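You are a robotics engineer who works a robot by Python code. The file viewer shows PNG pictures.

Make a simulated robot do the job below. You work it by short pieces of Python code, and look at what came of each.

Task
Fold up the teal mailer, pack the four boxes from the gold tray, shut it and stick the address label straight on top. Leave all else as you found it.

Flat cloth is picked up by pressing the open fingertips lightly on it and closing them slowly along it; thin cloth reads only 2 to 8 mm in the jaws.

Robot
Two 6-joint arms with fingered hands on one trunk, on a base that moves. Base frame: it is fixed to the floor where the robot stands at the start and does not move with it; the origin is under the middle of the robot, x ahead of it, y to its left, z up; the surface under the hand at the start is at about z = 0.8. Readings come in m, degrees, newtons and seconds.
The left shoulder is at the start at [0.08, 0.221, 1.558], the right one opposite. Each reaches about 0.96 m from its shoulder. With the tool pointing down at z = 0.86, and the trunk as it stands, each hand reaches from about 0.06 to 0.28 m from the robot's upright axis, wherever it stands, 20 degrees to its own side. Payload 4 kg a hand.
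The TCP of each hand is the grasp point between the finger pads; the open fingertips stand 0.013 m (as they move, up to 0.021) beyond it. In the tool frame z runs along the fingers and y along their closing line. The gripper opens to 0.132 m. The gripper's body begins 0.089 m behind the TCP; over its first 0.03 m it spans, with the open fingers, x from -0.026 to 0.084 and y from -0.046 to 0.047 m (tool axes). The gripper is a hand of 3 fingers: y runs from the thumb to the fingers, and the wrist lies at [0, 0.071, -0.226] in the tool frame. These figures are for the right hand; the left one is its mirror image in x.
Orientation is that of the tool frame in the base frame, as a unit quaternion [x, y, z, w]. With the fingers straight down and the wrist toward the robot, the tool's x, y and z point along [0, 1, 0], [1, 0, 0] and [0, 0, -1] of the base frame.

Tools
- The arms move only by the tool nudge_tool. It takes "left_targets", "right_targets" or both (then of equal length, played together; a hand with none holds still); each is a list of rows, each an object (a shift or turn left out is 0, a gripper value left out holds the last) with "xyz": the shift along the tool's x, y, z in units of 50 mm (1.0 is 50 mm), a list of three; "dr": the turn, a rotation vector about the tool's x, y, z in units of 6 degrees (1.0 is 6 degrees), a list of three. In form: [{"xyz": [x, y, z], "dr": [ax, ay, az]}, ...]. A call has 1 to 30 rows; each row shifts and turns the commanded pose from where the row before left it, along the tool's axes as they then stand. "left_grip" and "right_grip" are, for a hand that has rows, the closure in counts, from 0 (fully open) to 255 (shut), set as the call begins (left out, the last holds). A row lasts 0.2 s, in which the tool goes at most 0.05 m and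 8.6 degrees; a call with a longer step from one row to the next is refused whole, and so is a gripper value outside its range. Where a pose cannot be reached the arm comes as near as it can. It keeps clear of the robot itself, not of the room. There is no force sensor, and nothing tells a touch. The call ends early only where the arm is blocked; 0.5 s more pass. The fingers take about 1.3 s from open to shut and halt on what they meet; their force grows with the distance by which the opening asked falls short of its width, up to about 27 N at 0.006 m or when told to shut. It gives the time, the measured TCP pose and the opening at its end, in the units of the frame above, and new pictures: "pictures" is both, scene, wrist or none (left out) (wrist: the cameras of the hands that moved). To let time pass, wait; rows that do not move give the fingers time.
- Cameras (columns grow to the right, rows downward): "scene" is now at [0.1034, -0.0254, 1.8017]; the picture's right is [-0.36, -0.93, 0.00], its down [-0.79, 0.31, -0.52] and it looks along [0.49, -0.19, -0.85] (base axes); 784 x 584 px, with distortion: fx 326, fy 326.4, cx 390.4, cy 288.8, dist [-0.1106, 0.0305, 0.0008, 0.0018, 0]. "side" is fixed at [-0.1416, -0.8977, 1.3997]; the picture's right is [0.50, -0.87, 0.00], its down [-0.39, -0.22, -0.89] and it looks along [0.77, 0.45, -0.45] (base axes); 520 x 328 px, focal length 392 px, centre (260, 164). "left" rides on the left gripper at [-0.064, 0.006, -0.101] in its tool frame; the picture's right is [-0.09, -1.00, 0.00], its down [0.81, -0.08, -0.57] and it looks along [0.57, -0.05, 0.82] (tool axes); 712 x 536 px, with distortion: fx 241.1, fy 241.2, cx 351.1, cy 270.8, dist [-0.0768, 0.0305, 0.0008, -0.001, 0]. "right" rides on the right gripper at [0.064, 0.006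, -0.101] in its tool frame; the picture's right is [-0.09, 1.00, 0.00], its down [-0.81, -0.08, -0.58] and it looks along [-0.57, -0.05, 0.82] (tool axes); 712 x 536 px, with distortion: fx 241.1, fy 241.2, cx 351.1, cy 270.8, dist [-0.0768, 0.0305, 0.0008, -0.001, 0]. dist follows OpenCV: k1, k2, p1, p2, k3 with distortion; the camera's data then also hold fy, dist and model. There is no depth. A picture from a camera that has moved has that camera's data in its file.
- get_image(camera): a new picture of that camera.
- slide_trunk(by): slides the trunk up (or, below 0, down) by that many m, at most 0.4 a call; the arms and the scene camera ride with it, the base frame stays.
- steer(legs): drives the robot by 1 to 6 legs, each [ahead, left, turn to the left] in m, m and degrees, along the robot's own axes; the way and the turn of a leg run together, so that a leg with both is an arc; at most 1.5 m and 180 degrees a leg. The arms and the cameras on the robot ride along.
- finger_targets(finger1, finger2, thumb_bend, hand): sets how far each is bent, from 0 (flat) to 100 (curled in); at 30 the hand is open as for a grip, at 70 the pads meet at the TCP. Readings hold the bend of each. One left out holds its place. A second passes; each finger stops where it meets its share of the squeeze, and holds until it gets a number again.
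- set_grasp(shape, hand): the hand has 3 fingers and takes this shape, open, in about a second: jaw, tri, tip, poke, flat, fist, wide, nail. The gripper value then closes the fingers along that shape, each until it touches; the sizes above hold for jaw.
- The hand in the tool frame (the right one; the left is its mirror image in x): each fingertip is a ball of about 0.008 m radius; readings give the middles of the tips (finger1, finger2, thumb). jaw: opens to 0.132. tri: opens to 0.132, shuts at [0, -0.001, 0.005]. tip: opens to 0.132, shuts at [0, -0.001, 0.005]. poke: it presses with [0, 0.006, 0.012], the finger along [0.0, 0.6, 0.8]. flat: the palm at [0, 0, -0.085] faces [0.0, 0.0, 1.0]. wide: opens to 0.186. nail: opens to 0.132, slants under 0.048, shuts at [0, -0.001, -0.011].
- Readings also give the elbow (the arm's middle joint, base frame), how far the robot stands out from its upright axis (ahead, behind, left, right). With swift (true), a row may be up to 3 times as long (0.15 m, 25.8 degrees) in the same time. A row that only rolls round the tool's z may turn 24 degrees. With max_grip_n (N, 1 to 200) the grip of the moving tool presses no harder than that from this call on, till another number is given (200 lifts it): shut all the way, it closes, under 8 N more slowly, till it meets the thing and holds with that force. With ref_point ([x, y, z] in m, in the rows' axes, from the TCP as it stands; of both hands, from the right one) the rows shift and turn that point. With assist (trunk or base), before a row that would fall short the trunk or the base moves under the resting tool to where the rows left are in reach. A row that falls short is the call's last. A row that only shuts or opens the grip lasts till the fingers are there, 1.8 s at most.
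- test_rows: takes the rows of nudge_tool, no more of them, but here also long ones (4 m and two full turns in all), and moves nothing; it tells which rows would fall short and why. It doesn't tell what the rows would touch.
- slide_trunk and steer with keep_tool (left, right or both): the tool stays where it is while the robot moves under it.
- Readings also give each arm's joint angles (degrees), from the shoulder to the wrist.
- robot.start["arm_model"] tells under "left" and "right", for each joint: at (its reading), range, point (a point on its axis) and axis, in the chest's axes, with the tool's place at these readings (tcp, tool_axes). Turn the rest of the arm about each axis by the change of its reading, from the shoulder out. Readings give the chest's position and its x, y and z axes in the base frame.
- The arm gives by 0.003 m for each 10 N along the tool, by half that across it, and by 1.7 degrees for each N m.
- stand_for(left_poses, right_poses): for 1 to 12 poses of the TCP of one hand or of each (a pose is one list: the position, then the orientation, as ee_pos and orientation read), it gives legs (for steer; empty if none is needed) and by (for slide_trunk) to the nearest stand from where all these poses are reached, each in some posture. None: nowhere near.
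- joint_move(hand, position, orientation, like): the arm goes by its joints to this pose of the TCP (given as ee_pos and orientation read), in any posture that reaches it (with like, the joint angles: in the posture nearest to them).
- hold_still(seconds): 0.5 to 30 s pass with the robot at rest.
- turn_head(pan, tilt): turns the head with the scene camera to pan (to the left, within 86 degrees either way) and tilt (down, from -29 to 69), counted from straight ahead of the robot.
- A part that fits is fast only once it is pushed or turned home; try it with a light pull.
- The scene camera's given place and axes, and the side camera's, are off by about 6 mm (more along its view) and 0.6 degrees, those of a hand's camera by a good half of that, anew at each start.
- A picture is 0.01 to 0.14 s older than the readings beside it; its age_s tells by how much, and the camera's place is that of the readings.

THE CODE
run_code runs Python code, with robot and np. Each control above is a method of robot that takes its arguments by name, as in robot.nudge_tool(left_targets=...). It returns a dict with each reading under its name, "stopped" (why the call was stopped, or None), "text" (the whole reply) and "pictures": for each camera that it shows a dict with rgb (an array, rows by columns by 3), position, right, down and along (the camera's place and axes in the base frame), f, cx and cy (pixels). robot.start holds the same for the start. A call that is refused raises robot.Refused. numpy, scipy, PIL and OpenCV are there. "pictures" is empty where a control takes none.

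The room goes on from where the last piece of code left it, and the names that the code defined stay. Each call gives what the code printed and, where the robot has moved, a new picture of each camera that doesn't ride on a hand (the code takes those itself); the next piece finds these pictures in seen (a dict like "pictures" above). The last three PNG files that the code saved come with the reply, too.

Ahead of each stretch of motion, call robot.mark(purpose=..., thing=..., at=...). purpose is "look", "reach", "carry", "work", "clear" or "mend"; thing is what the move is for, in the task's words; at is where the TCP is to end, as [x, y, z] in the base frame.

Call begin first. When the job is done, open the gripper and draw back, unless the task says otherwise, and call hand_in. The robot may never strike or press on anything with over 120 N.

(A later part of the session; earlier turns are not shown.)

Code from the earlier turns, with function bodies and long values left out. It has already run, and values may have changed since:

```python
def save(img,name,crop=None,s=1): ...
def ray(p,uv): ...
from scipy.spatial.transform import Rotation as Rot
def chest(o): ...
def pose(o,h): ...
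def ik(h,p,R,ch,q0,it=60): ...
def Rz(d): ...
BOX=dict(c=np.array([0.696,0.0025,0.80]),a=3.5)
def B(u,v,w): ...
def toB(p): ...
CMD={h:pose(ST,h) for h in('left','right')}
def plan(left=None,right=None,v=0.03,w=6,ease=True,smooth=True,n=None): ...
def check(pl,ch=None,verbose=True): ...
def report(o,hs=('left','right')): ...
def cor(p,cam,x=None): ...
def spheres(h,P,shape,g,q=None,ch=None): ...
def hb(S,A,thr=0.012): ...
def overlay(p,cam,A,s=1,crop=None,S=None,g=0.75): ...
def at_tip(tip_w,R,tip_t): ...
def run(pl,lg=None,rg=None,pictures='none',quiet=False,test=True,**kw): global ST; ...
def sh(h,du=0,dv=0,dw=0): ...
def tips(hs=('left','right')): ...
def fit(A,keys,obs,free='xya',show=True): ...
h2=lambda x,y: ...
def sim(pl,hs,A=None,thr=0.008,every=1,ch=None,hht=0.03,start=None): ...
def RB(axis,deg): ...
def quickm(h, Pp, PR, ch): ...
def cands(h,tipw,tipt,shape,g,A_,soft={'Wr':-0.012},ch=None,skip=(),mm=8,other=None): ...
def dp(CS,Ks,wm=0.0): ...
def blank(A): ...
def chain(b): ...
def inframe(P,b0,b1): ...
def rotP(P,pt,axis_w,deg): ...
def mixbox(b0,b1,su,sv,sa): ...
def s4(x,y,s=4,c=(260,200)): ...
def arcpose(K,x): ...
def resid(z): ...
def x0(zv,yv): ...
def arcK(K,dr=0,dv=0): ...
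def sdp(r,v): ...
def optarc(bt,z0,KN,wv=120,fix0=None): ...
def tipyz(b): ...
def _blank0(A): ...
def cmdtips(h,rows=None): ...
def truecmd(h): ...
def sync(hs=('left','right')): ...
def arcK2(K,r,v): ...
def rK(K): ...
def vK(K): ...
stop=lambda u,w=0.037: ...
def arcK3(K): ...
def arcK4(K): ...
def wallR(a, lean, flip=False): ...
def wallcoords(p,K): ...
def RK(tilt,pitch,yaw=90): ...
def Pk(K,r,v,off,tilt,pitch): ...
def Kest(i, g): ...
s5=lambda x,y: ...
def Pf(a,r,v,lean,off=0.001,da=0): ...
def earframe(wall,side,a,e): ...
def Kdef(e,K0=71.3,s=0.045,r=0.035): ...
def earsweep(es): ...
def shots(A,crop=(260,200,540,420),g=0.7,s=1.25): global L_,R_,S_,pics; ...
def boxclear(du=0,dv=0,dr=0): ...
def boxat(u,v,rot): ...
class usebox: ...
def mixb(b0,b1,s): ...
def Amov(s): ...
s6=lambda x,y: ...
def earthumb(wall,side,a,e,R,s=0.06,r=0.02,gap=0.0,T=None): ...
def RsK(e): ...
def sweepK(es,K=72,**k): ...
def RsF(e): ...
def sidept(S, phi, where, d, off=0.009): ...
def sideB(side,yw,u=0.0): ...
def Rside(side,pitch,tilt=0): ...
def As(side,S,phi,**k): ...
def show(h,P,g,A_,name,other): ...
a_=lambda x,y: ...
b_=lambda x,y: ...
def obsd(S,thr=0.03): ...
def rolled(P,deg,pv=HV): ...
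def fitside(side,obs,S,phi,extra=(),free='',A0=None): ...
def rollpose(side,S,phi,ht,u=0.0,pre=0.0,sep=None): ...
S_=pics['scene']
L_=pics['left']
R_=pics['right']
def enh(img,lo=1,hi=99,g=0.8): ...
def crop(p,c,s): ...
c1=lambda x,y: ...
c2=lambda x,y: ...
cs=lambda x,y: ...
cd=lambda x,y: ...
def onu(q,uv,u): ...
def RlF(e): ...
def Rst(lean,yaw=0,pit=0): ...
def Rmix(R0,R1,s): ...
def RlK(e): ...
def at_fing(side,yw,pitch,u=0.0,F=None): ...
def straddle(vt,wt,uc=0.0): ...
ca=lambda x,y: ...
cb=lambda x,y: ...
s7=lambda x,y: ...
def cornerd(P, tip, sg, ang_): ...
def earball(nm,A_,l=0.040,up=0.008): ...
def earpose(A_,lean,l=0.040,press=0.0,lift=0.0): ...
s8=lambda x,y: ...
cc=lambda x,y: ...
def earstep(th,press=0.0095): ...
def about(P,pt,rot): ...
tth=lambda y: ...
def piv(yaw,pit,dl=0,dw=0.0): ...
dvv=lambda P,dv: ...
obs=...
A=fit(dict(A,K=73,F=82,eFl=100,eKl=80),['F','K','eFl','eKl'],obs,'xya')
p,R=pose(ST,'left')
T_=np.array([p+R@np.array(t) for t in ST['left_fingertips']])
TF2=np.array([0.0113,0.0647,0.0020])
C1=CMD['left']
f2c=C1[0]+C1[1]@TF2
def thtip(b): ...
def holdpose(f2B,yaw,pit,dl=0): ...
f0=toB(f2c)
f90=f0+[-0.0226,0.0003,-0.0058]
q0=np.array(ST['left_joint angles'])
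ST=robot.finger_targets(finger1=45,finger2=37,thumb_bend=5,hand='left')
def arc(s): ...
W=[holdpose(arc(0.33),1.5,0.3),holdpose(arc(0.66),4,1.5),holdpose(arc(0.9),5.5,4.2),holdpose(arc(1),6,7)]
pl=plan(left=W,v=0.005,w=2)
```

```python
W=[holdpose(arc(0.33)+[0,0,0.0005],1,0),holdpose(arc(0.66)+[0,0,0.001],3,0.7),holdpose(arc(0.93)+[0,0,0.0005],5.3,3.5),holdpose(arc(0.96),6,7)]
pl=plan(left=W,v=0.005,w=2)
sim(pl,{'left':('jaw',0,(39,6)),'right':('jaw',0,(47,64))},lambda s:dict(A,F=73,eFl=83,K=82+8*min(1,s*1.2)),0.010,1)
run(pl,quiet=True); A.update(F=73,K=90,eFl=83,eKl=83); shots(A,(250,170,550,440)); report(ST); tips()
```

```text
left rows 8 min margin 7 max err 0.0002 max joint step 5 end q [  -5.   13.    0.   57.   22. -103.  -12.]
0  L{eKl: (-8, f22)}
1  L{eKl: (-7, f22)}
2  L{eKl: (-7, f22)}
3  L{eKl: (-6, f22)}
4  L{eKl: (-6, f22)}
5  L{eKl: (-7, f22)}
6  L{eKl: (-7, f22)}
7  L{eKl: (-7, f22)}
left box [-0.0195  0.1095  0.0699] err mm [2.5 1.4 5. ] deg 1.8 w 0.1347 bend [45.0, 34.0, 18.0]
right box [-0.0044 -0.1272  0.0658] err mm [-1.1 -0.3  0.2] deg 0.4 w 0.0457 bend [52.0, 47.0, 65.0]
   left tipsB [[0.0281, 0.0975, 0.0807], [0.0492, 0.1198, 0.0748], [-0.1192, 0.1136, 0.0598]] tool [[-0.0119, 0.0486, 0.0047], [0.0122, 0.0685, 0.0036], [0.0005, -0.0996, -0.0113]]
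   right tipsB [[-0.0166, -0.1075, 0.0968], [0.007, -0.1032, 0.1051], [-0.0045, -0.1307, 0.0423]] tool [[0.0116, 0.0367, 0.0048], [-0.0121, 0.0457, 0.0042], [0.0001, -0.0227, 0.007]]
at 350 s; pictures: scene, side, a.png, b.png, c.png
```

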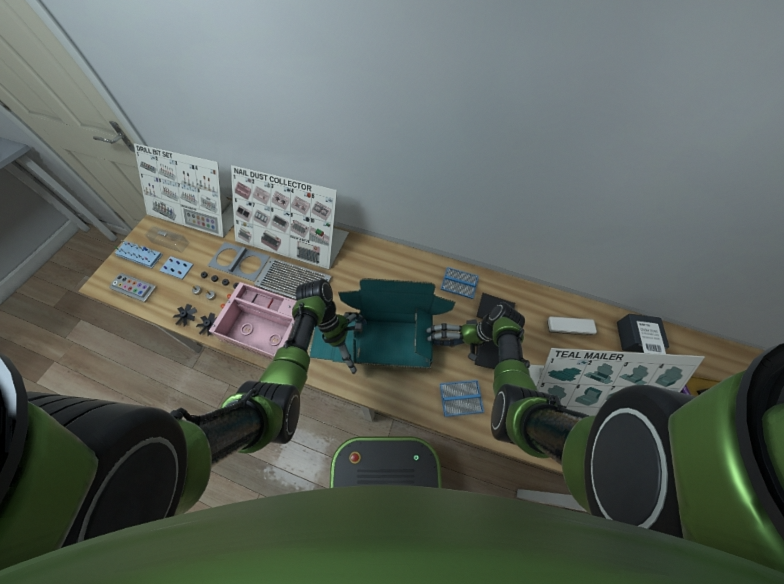

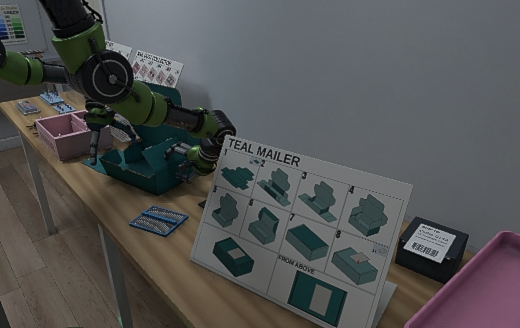

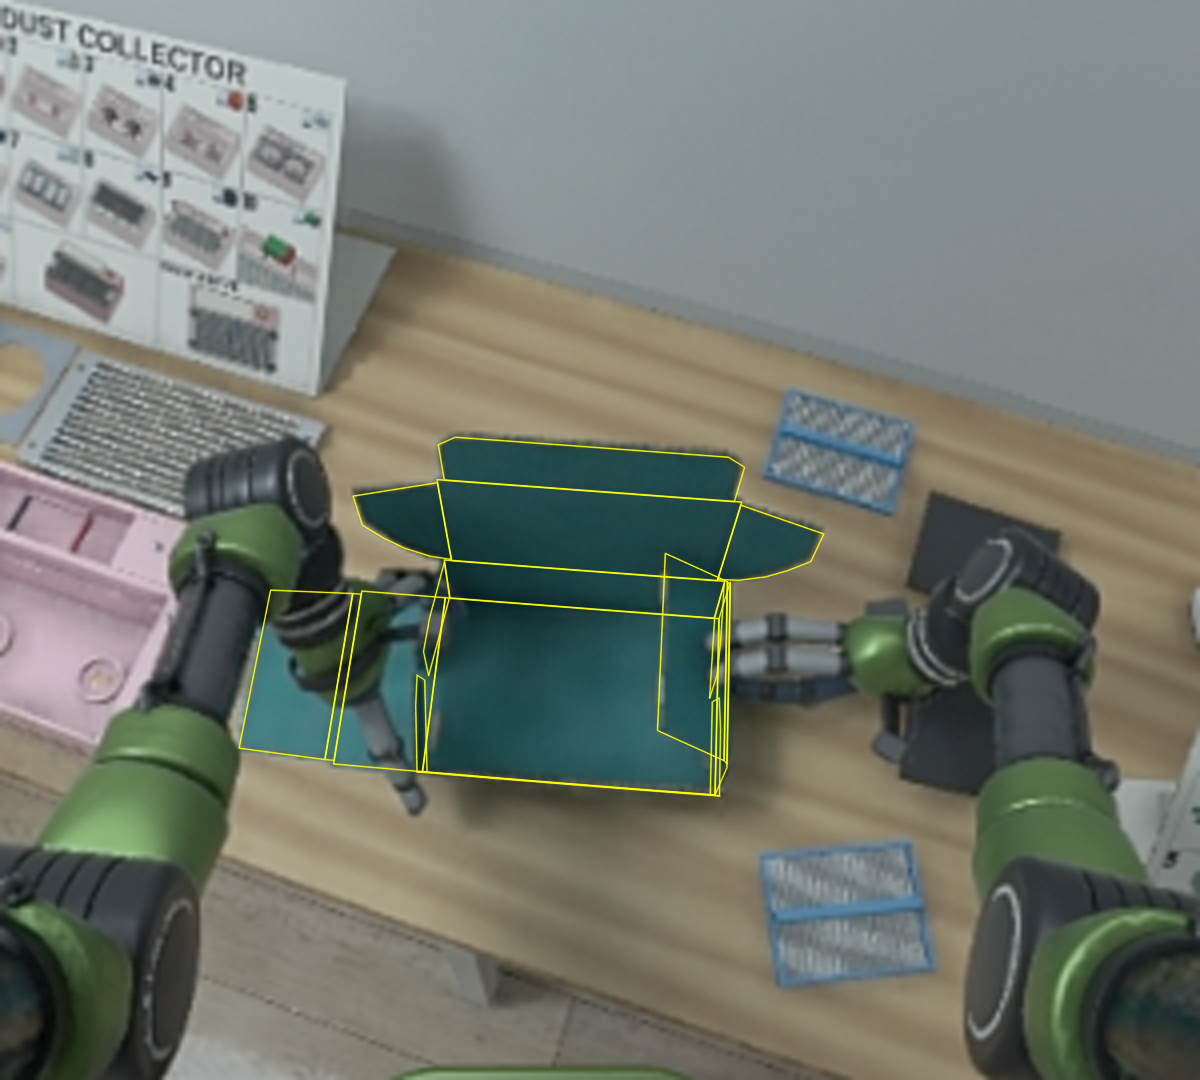

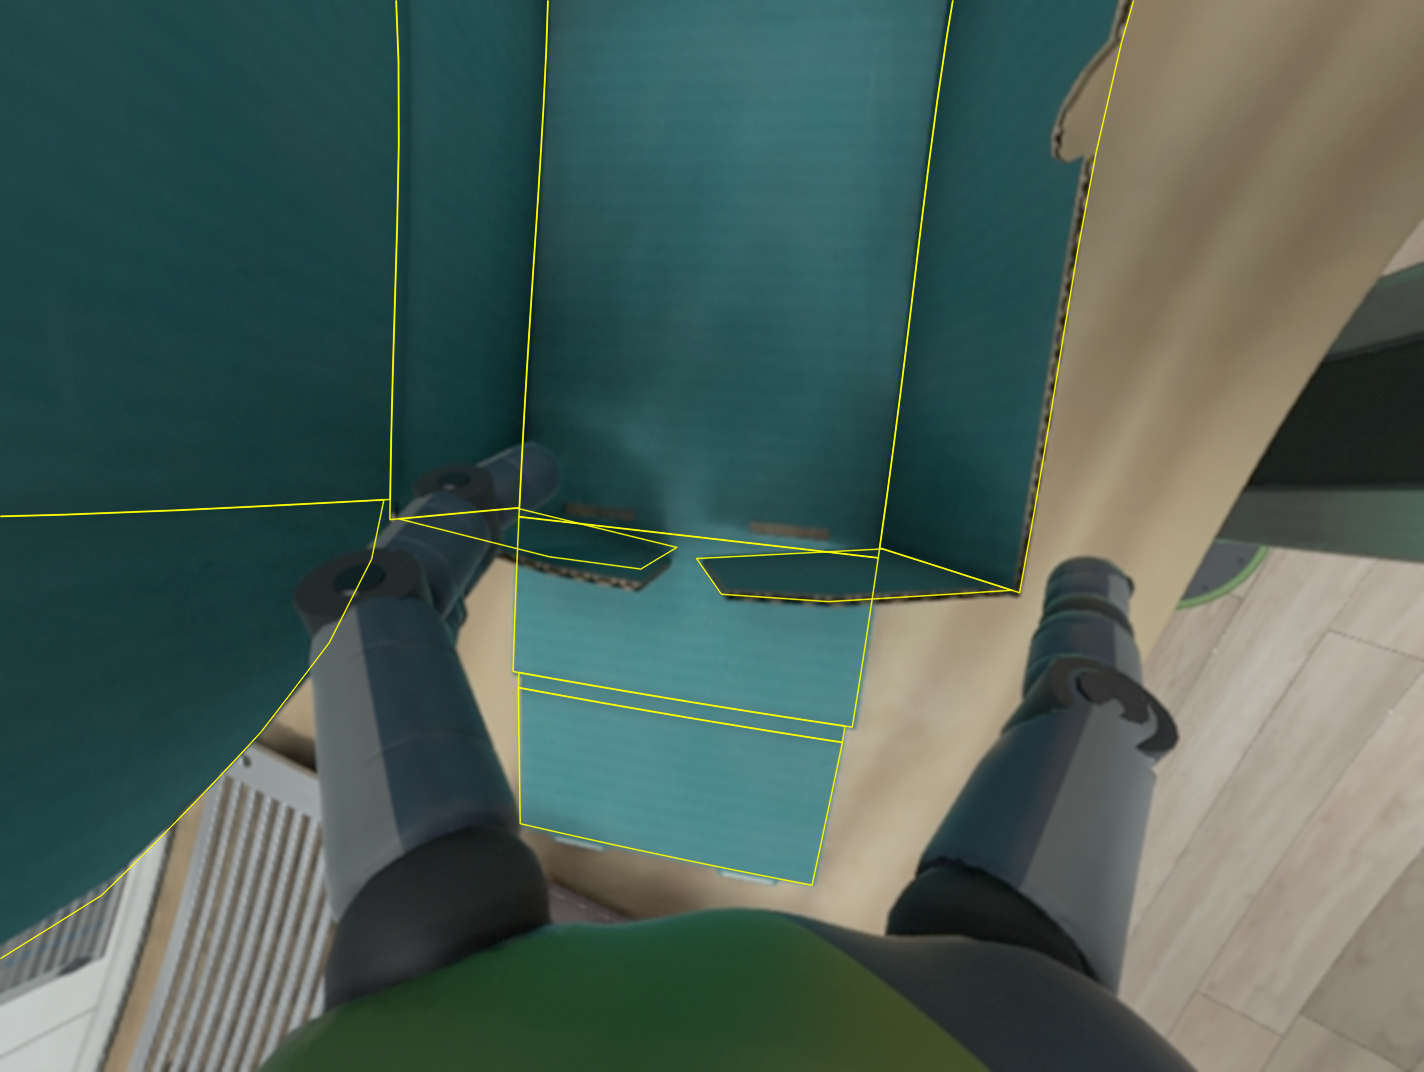

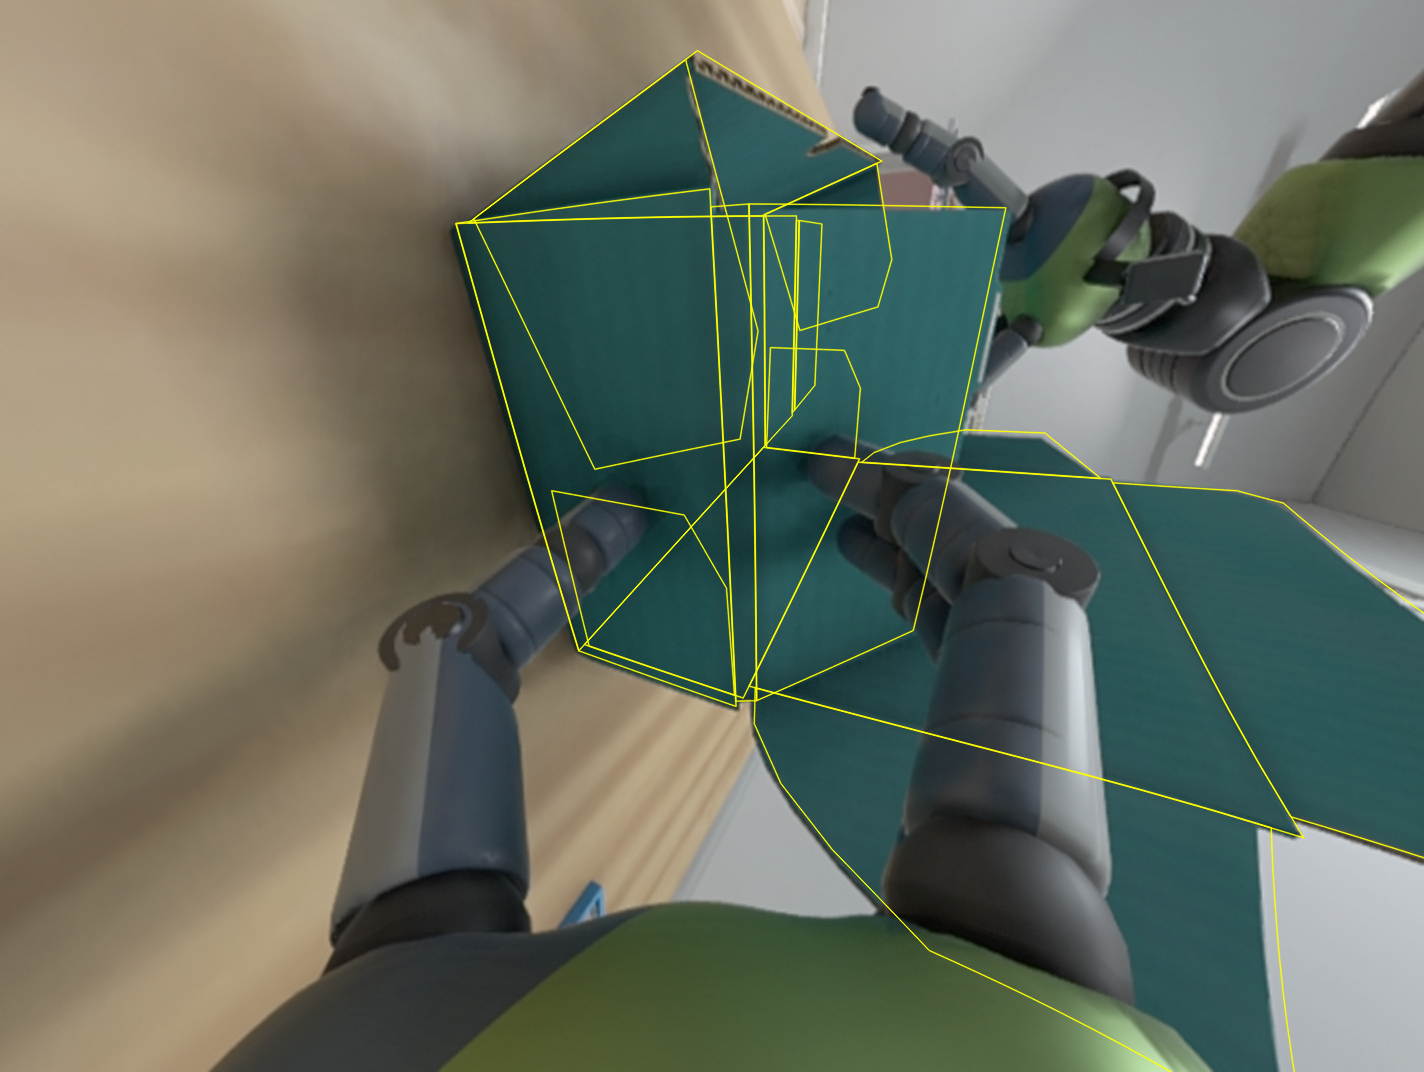

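```python
robot.mark(purpose='work',thing='front wall of the teal mailer',at=CMD['left'][0].round(3).tolist())
ST=robot.finger_targets(thumb_bend=35,hand='left'); A.update(F=89); shots(A,(250,170,550,440)); report(ST); tips()
```

```text
left box [-0.0193  0.1081  0.0672] err mm [2.7 0.  2.3] deg 1.6 w 0.1105 bend [45.0, 33.0, 33.0]
right box [-0.0043 -0.1271  0.0658] err mm [-1.  -0.2  0.2] deg 0.4 w 0.046 bend [52.0, 47.0, 65.0]
   left tipsB [[0.0283, 0.0963, 0.0779], [0.0501, 0.118, 0.0715], [-0.0941, 0.1069, 0.0514]] tool [[-0.0119, 0.0486, 0.0047], [0.0119, 0.0691, 0.0042], [0.0005, -0.0765, 0.0008]]
   right tipsB [[-0.0165, -0.1074, 0.0968], [0.0071, -0.1031, 0.1051], [-0.0044, -0.1306, 0.0423]] tool [[0.0116, 0.0367, 0.0048], [-0.0121, 0.0457, 0.0042], [0.0001, -0.0227, 0.007]]
at 351 s; pictures: scene, side, a.png, b.png, c.png
```

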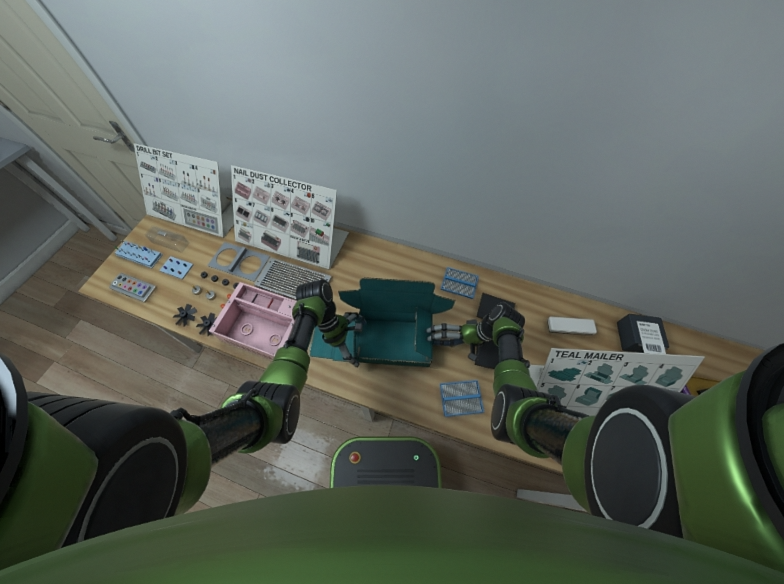

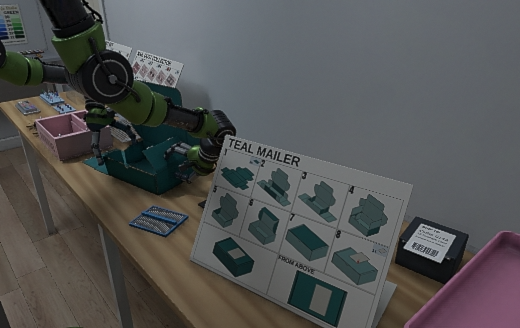

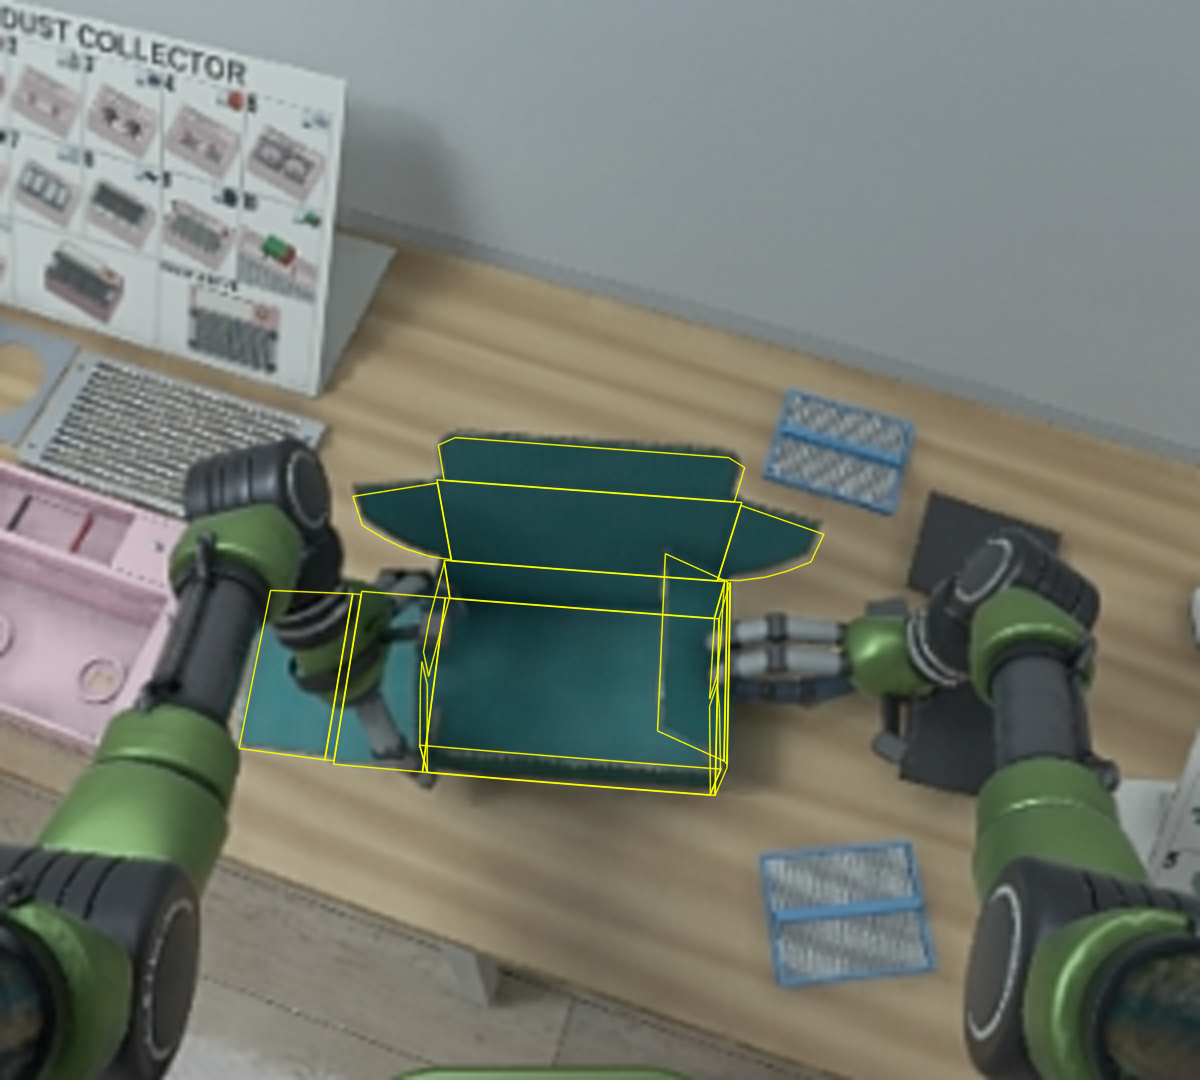

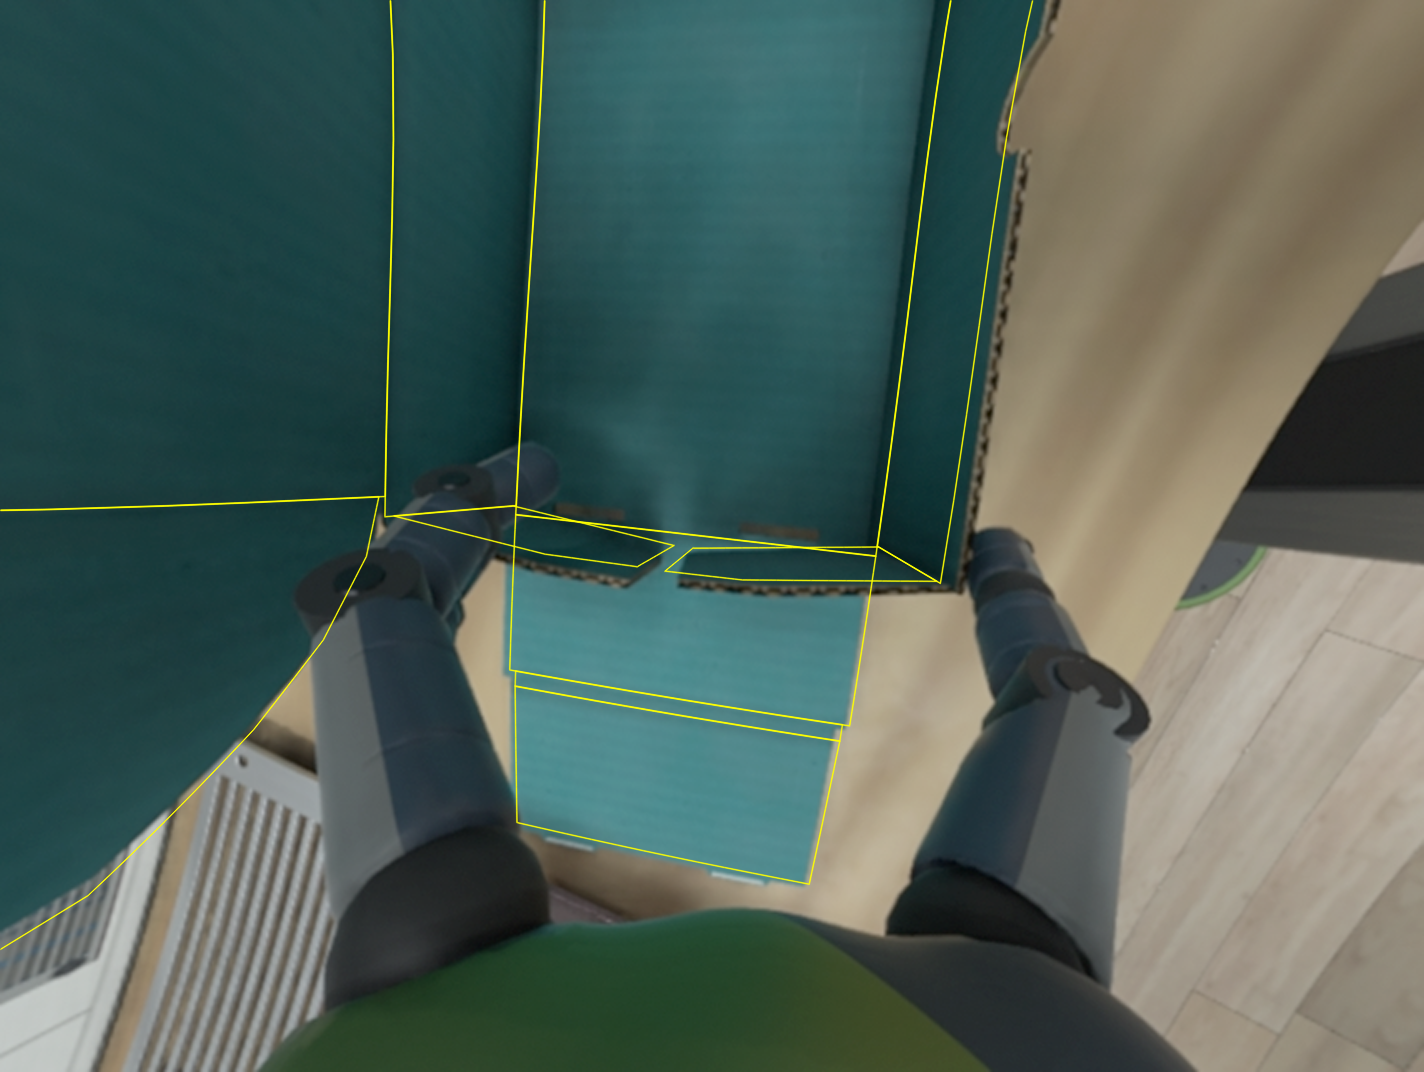

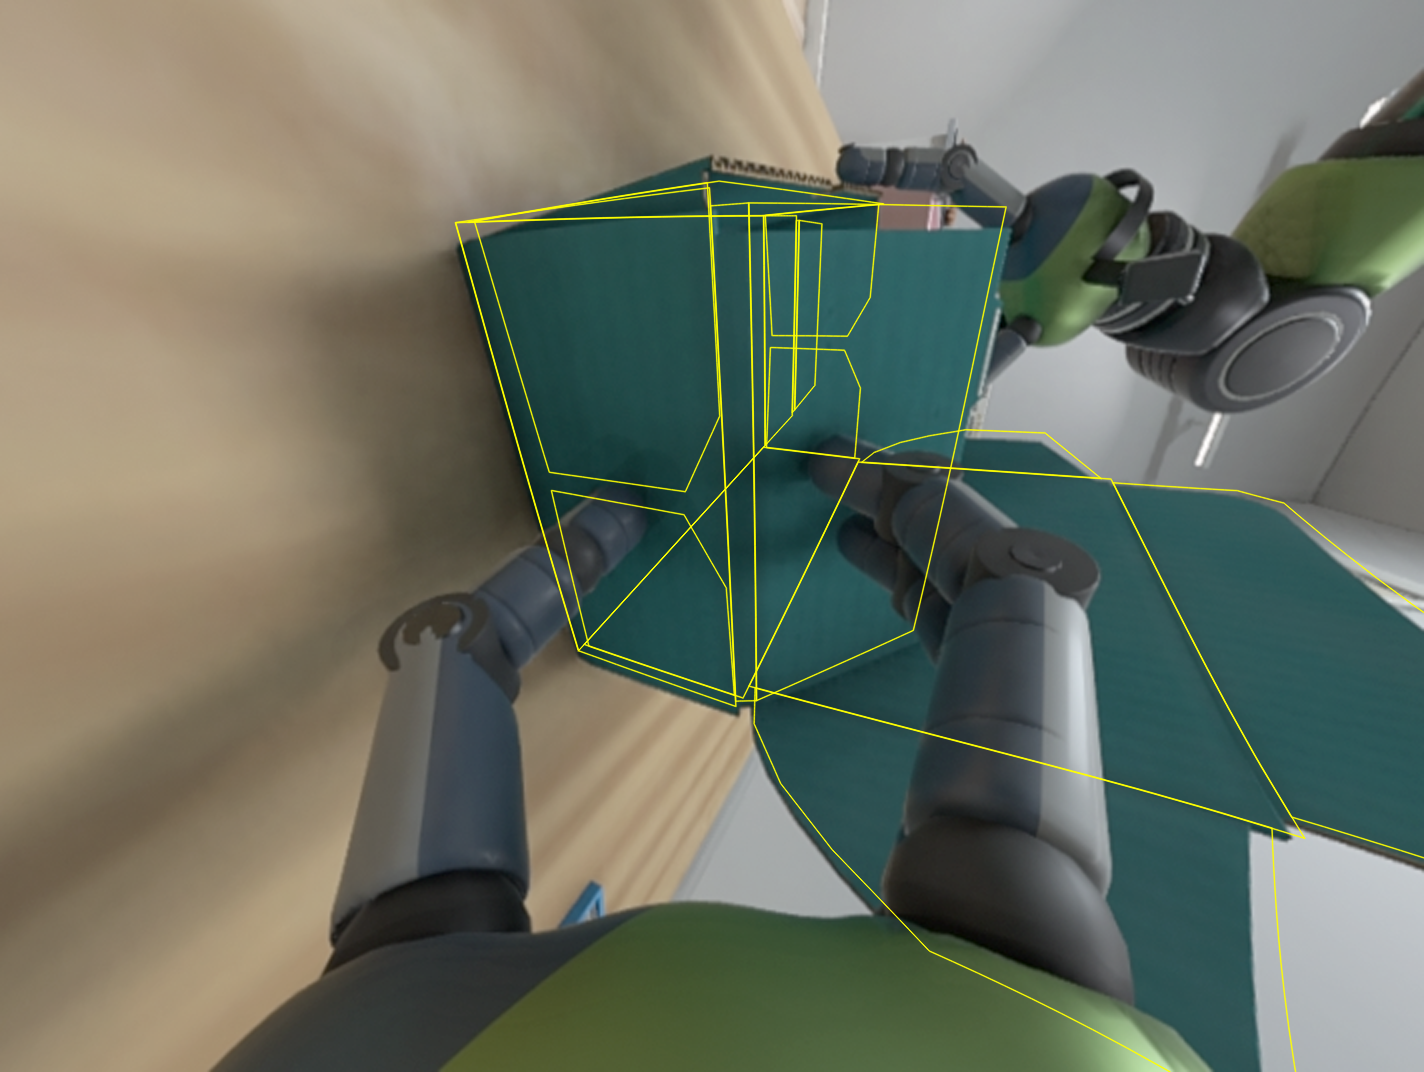

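```python
save(crop(R_,(215,55,475,175),6),'a.png'); save(crop(R_,(270,290,440,390),8),'b.png')
SD=robot.get_image(camera='side'); SD=SD['pictures']['side'] if 'pictures' in SD else SD
save(crop(SD,(80,100,240,210),8),'c.png')
```

```text
at 351 s; pictures: a.png, b.png, c.png
```

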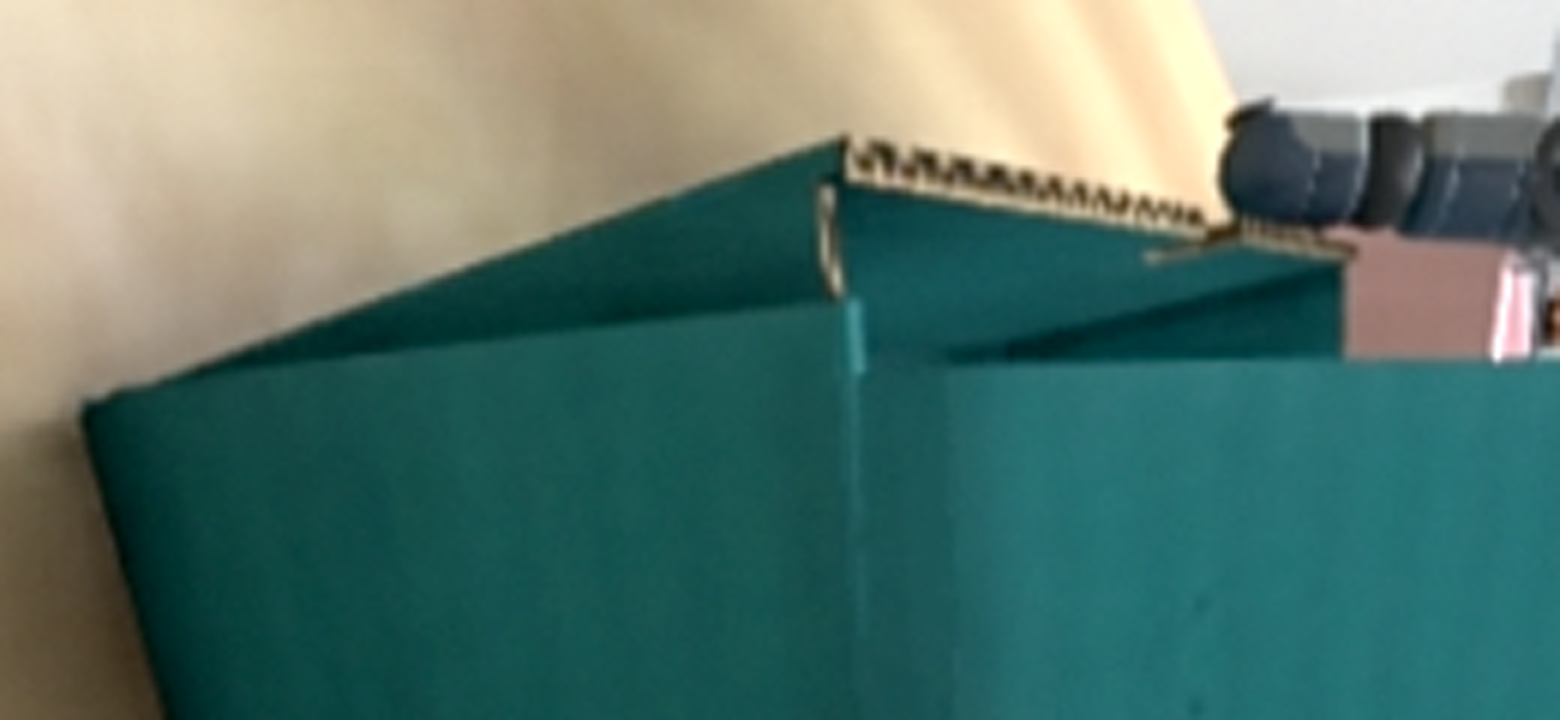

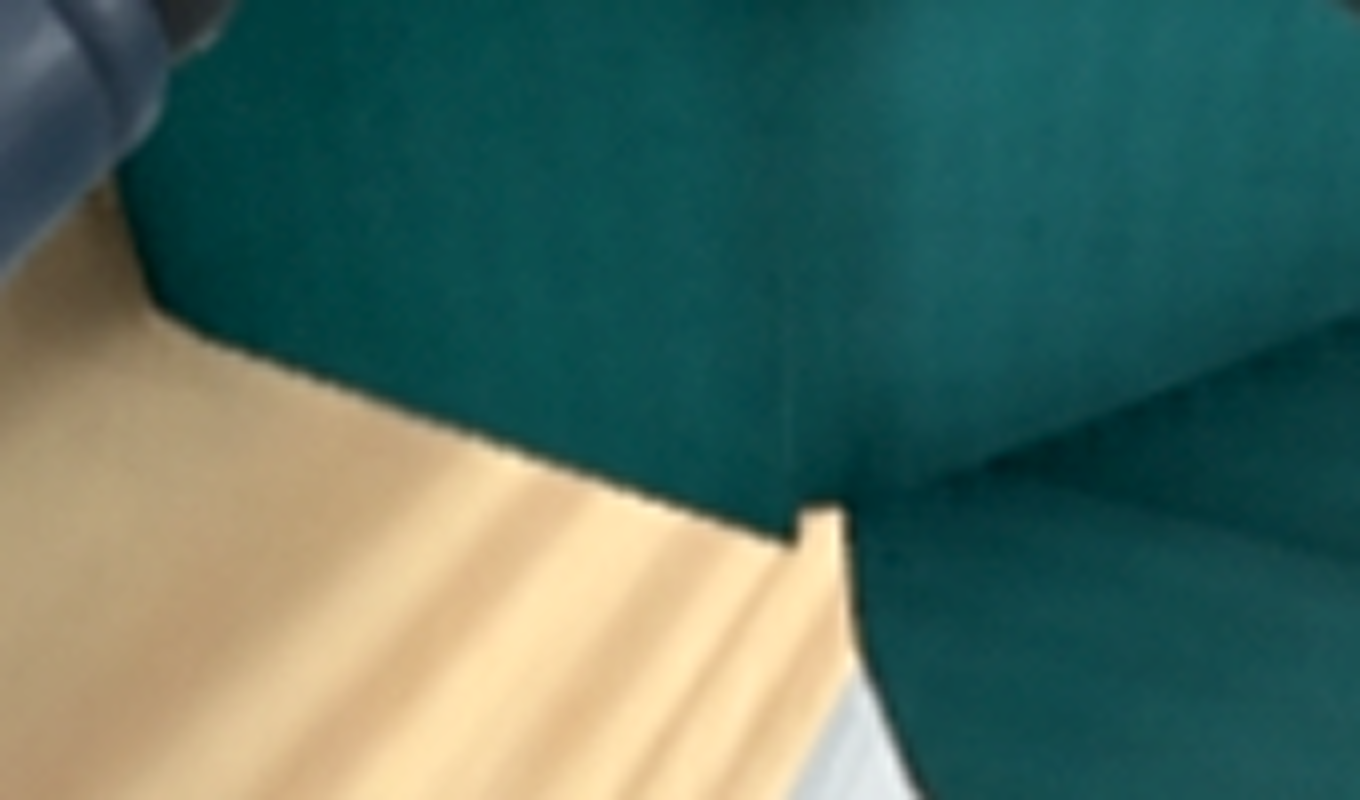

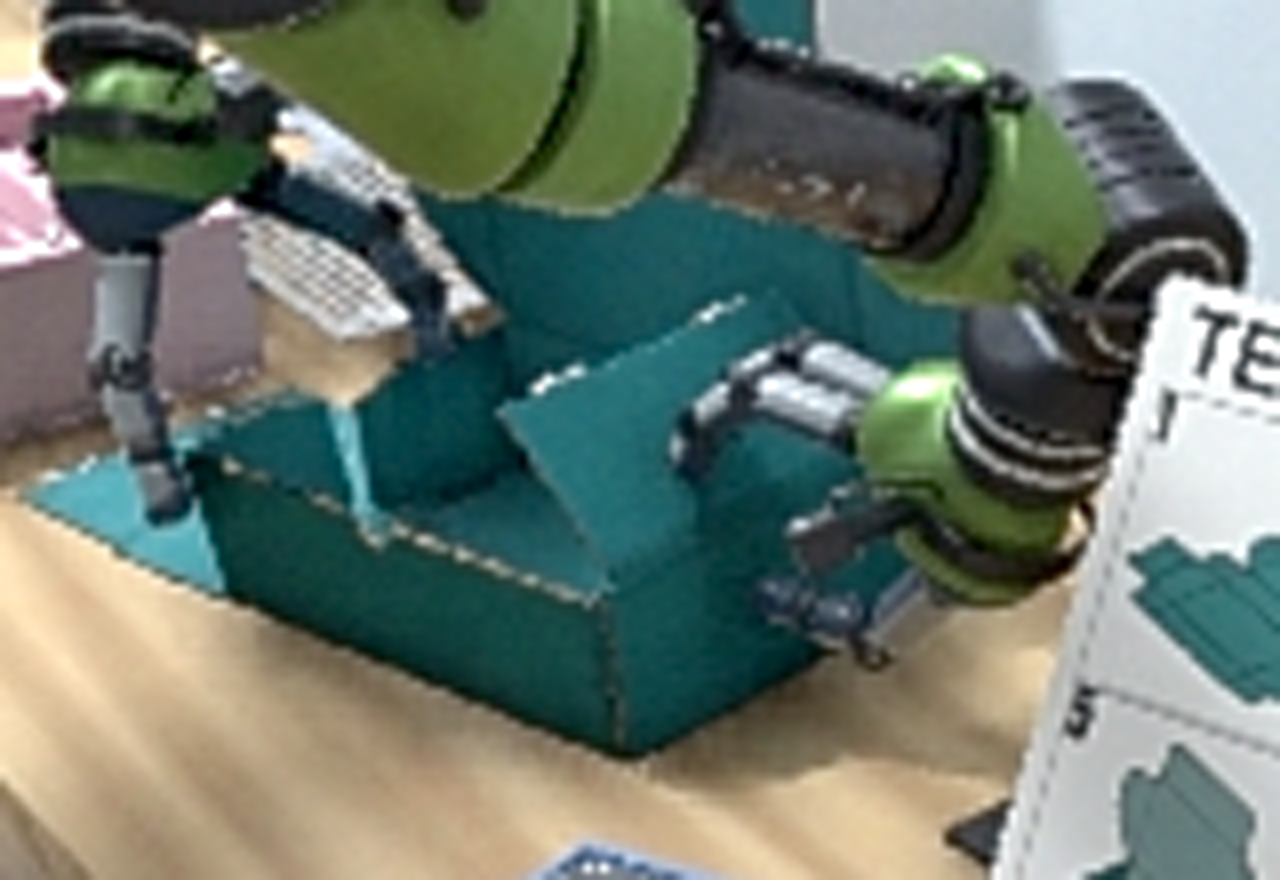

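```python
obs=[('left',L_,('Sl',1),h2(847,726)),('left',L_,('Sl',2),h2(503,675)),('left',L_,('F',1,2),h2(964,560)),('left',L_,('F',1,2),h2(1050,30)),
 ('left',L_,('eFl',2),h2(679,582)),('left',L_,('eKl',2),h2(628,582)),('left',L_,('F',0,3),h2(900,300)),('left',L_,('K',0,3),h2(523,300)),
 ('right',R_,('Sr',0,3),h2(500,390)),('right',R_,('Sr',0,3),h2(578,652)),('right',R_,('Sr',0,1),h2(600,223)),('right',R_,('F',1),h2(712,163)),('scene',S_,('T',2,3),s8(600,441)),('right',R_,('K',1),h2(739,712))]
A=fit(dict(A,K=90,F=84,eFl=83,eKl=78),['F','K','eFl','eKl'],obs,'xya'); report(ST); tips()
A=fitside('r',[('right',R_,('Sr',1,2),h2(713,225)),('right',R_,('Sr',1,2),h2(736,680)),('right',R_,('Ir',1),h2(1008,228)),('right',R_,('Ir',1,2),h2(960,455))],89,52)
p,R=pose(ST,'left'); T_=np.array([p+R@np.array(t) for t in ST['left_fingertips']])
save(overlay(L_,'left',A,6,(180,200,380,330),S=(T_,np.full(3,0.008)),g=0.55),'a.png'); save(overlay(R_,'right',A,2,g=0.7),'b.png')
q=cor(L_,'left')
for uv in((500,557),(560,572),(628,586)):
    t,v=ray(q,[h2(*uv)]); print([toB(t+v[0]*(BOX['c'][2]+w-t[2])/v[0][2]).round(4) for w in(0.066,0.060)])
```

```text
{'F': 83.2, 'K': 89.6, 'eFl': 81.4, 'eKl': 78.7} box [-0.0429 -0.0235  0.    ] -7.5 res [ 0.4 -1.9  2.4 -2.4  1.  -1.1 -2.1  0.1 -0.9 -0.2  0.7 -0.5 -0.1  0.6
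 -0.6  0.2 -0.5 -0.1  2.2 -3.6]
left box [-0.021   0.1088  0.0672] err mm [ 2.7 -0.   2.3] deg 1.6 w 0.1105 bend [45.0, 33.0, 33.0]
right box [-0.0088 -0.1266  0.0658] err mm [-1.  -0.2  0.2] deg 0.4 w 0.046 bend [52.0, 47.0, 65.0]
   left tipsB [[0.0265, 0.0964, 0.0779], [0.0485, 0.1178, 0.0715], [-0.0959, 0.1084, 0.0514]] tool [[-0.0119, 0.0486, 0.0047], [0.0119, 0.0691, 0.0042], [0.0005, -0.0765, 0.0008]]
   right tipsB [[-0.0207, -0.1067, 0.0968], [0.0029, -0.1028, 0.1051], [-0.0089, -0.1301, 0.0423]] tool [[0.0116, 0.0367, 0.0048], [-0.0121, 0.0457, 0.0042], [0.0001, -0.0227, 0.007]]
S,phi,extra [91.1 45.8] shift [] res [-0.3  0.4  0.4 -2.1 -0.7]
[array([0.0417, 0.1227, 0.066 ]), array([0.0454, 0.124 , 0.06  ])]
[array([0.0223, 0.125 , 0.066 ]), array([0.0251, 0.1264, 0.06  ])]
[array([0.0015, 0.1266, 0.066 ]), array([0.0033, 0.1281, 0.06  ])]
at 351 s; pictures: a.png, b.png
```

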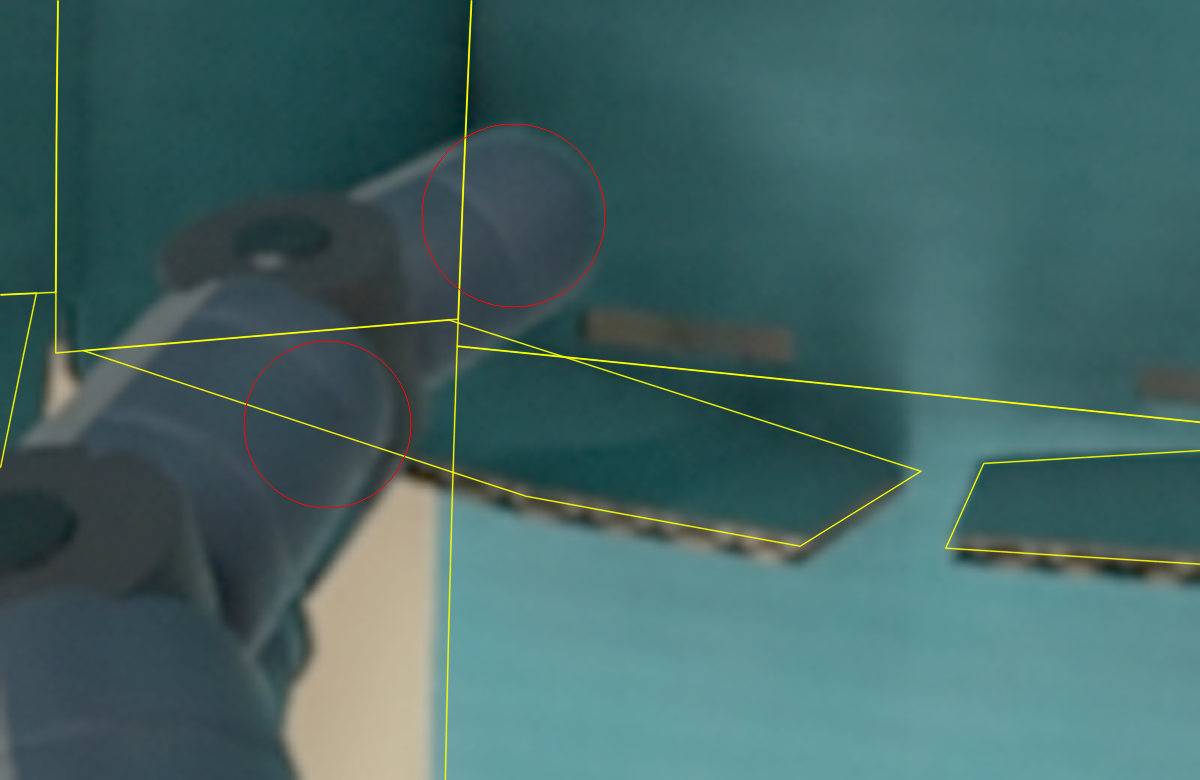

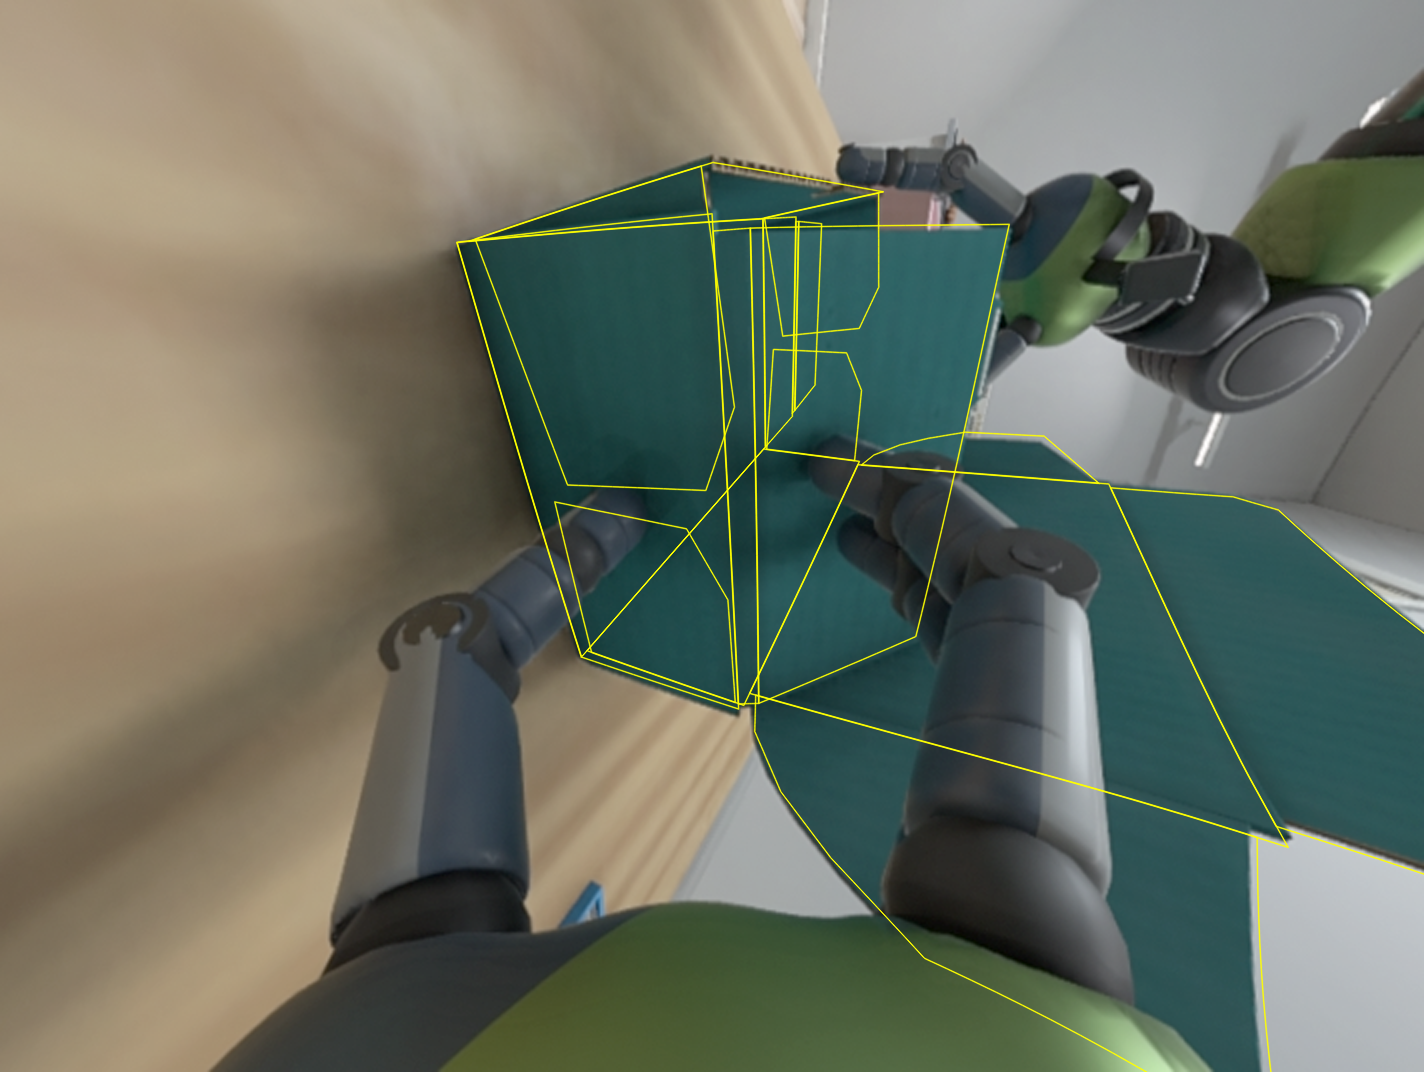

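```python
p,R=CMD['left']; a_=p+R@np.array(ST['left_fingertips'][1]); b_=p+R@np.array(ST['left_fingertips'][2]); ax=(a_-b_)/np.linalg.norm(a_-b_)
PL=about(CMD['left'],a_,Rot.from_rotvec(np.radians(-8)*ax).as_matrix()); PL=(PL[0]+Rz(BOX['a'])@[0,0.0005,0],PL[1])
PR=sh('right',0.002,-0.0042,0)
pl=plan(left=[PL],right=[PR],v=0.004,w=2.5); check(pl)
robot.mark(purpose='mend',thing='right side wall of the teal mailer',at=PR[0].round(3).tolist())
run(pl,quiet=True); A=As('r',87.5,45,F=89); shots(A,(250,170,550,440)); report(ST); tips()
```

```text
left rows 4 min margin 12 max err 0.0002 max joint step 5 end q [  -1.   15.    0.   52.   26. -102.  -21.]
right rows 4 min margin 45 max err 0.0001 max joint step 2 end q [  16.   12.    0.   50.   25.  -70. -114.]
left box [-0.0212  0.1117  0.0696] err mm [2.7 1.6 4.1] deg 1.6 w 0.1093 bend [45.0, 33.0, 33.0]
right box [-0.0078 -0.1299  0.0669] err mm [-2.   0.7  1.3] deg 0.3 w 0.0455 bend [52.0, 47.0, 65.0]
   left tipsB [[0.0261, 0.1002, 0.0822], [0.0484, 0.1204, 0.0733], [-0.094, 0.108, 0.053]] tool [[-0.0119, 0.0486, 0.0047], [0.0119, 0.0691, 0.0042], [-0.0009, -0.0747, 0.0026]]
   right tipsB [[-0.0198, -0.11, 0.0979], [0.0039, -0.106, 0.1061], [-0.0078, -0.1335, 0.0434]] tool [[0.0116, 0.0367, 0.0048], [-0.0121, 0.0457, 0.0042], [0.0001, -0.0227, 0.007]]
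at 353 s; pictures: scene, side, a.png, b.png, c.png
```

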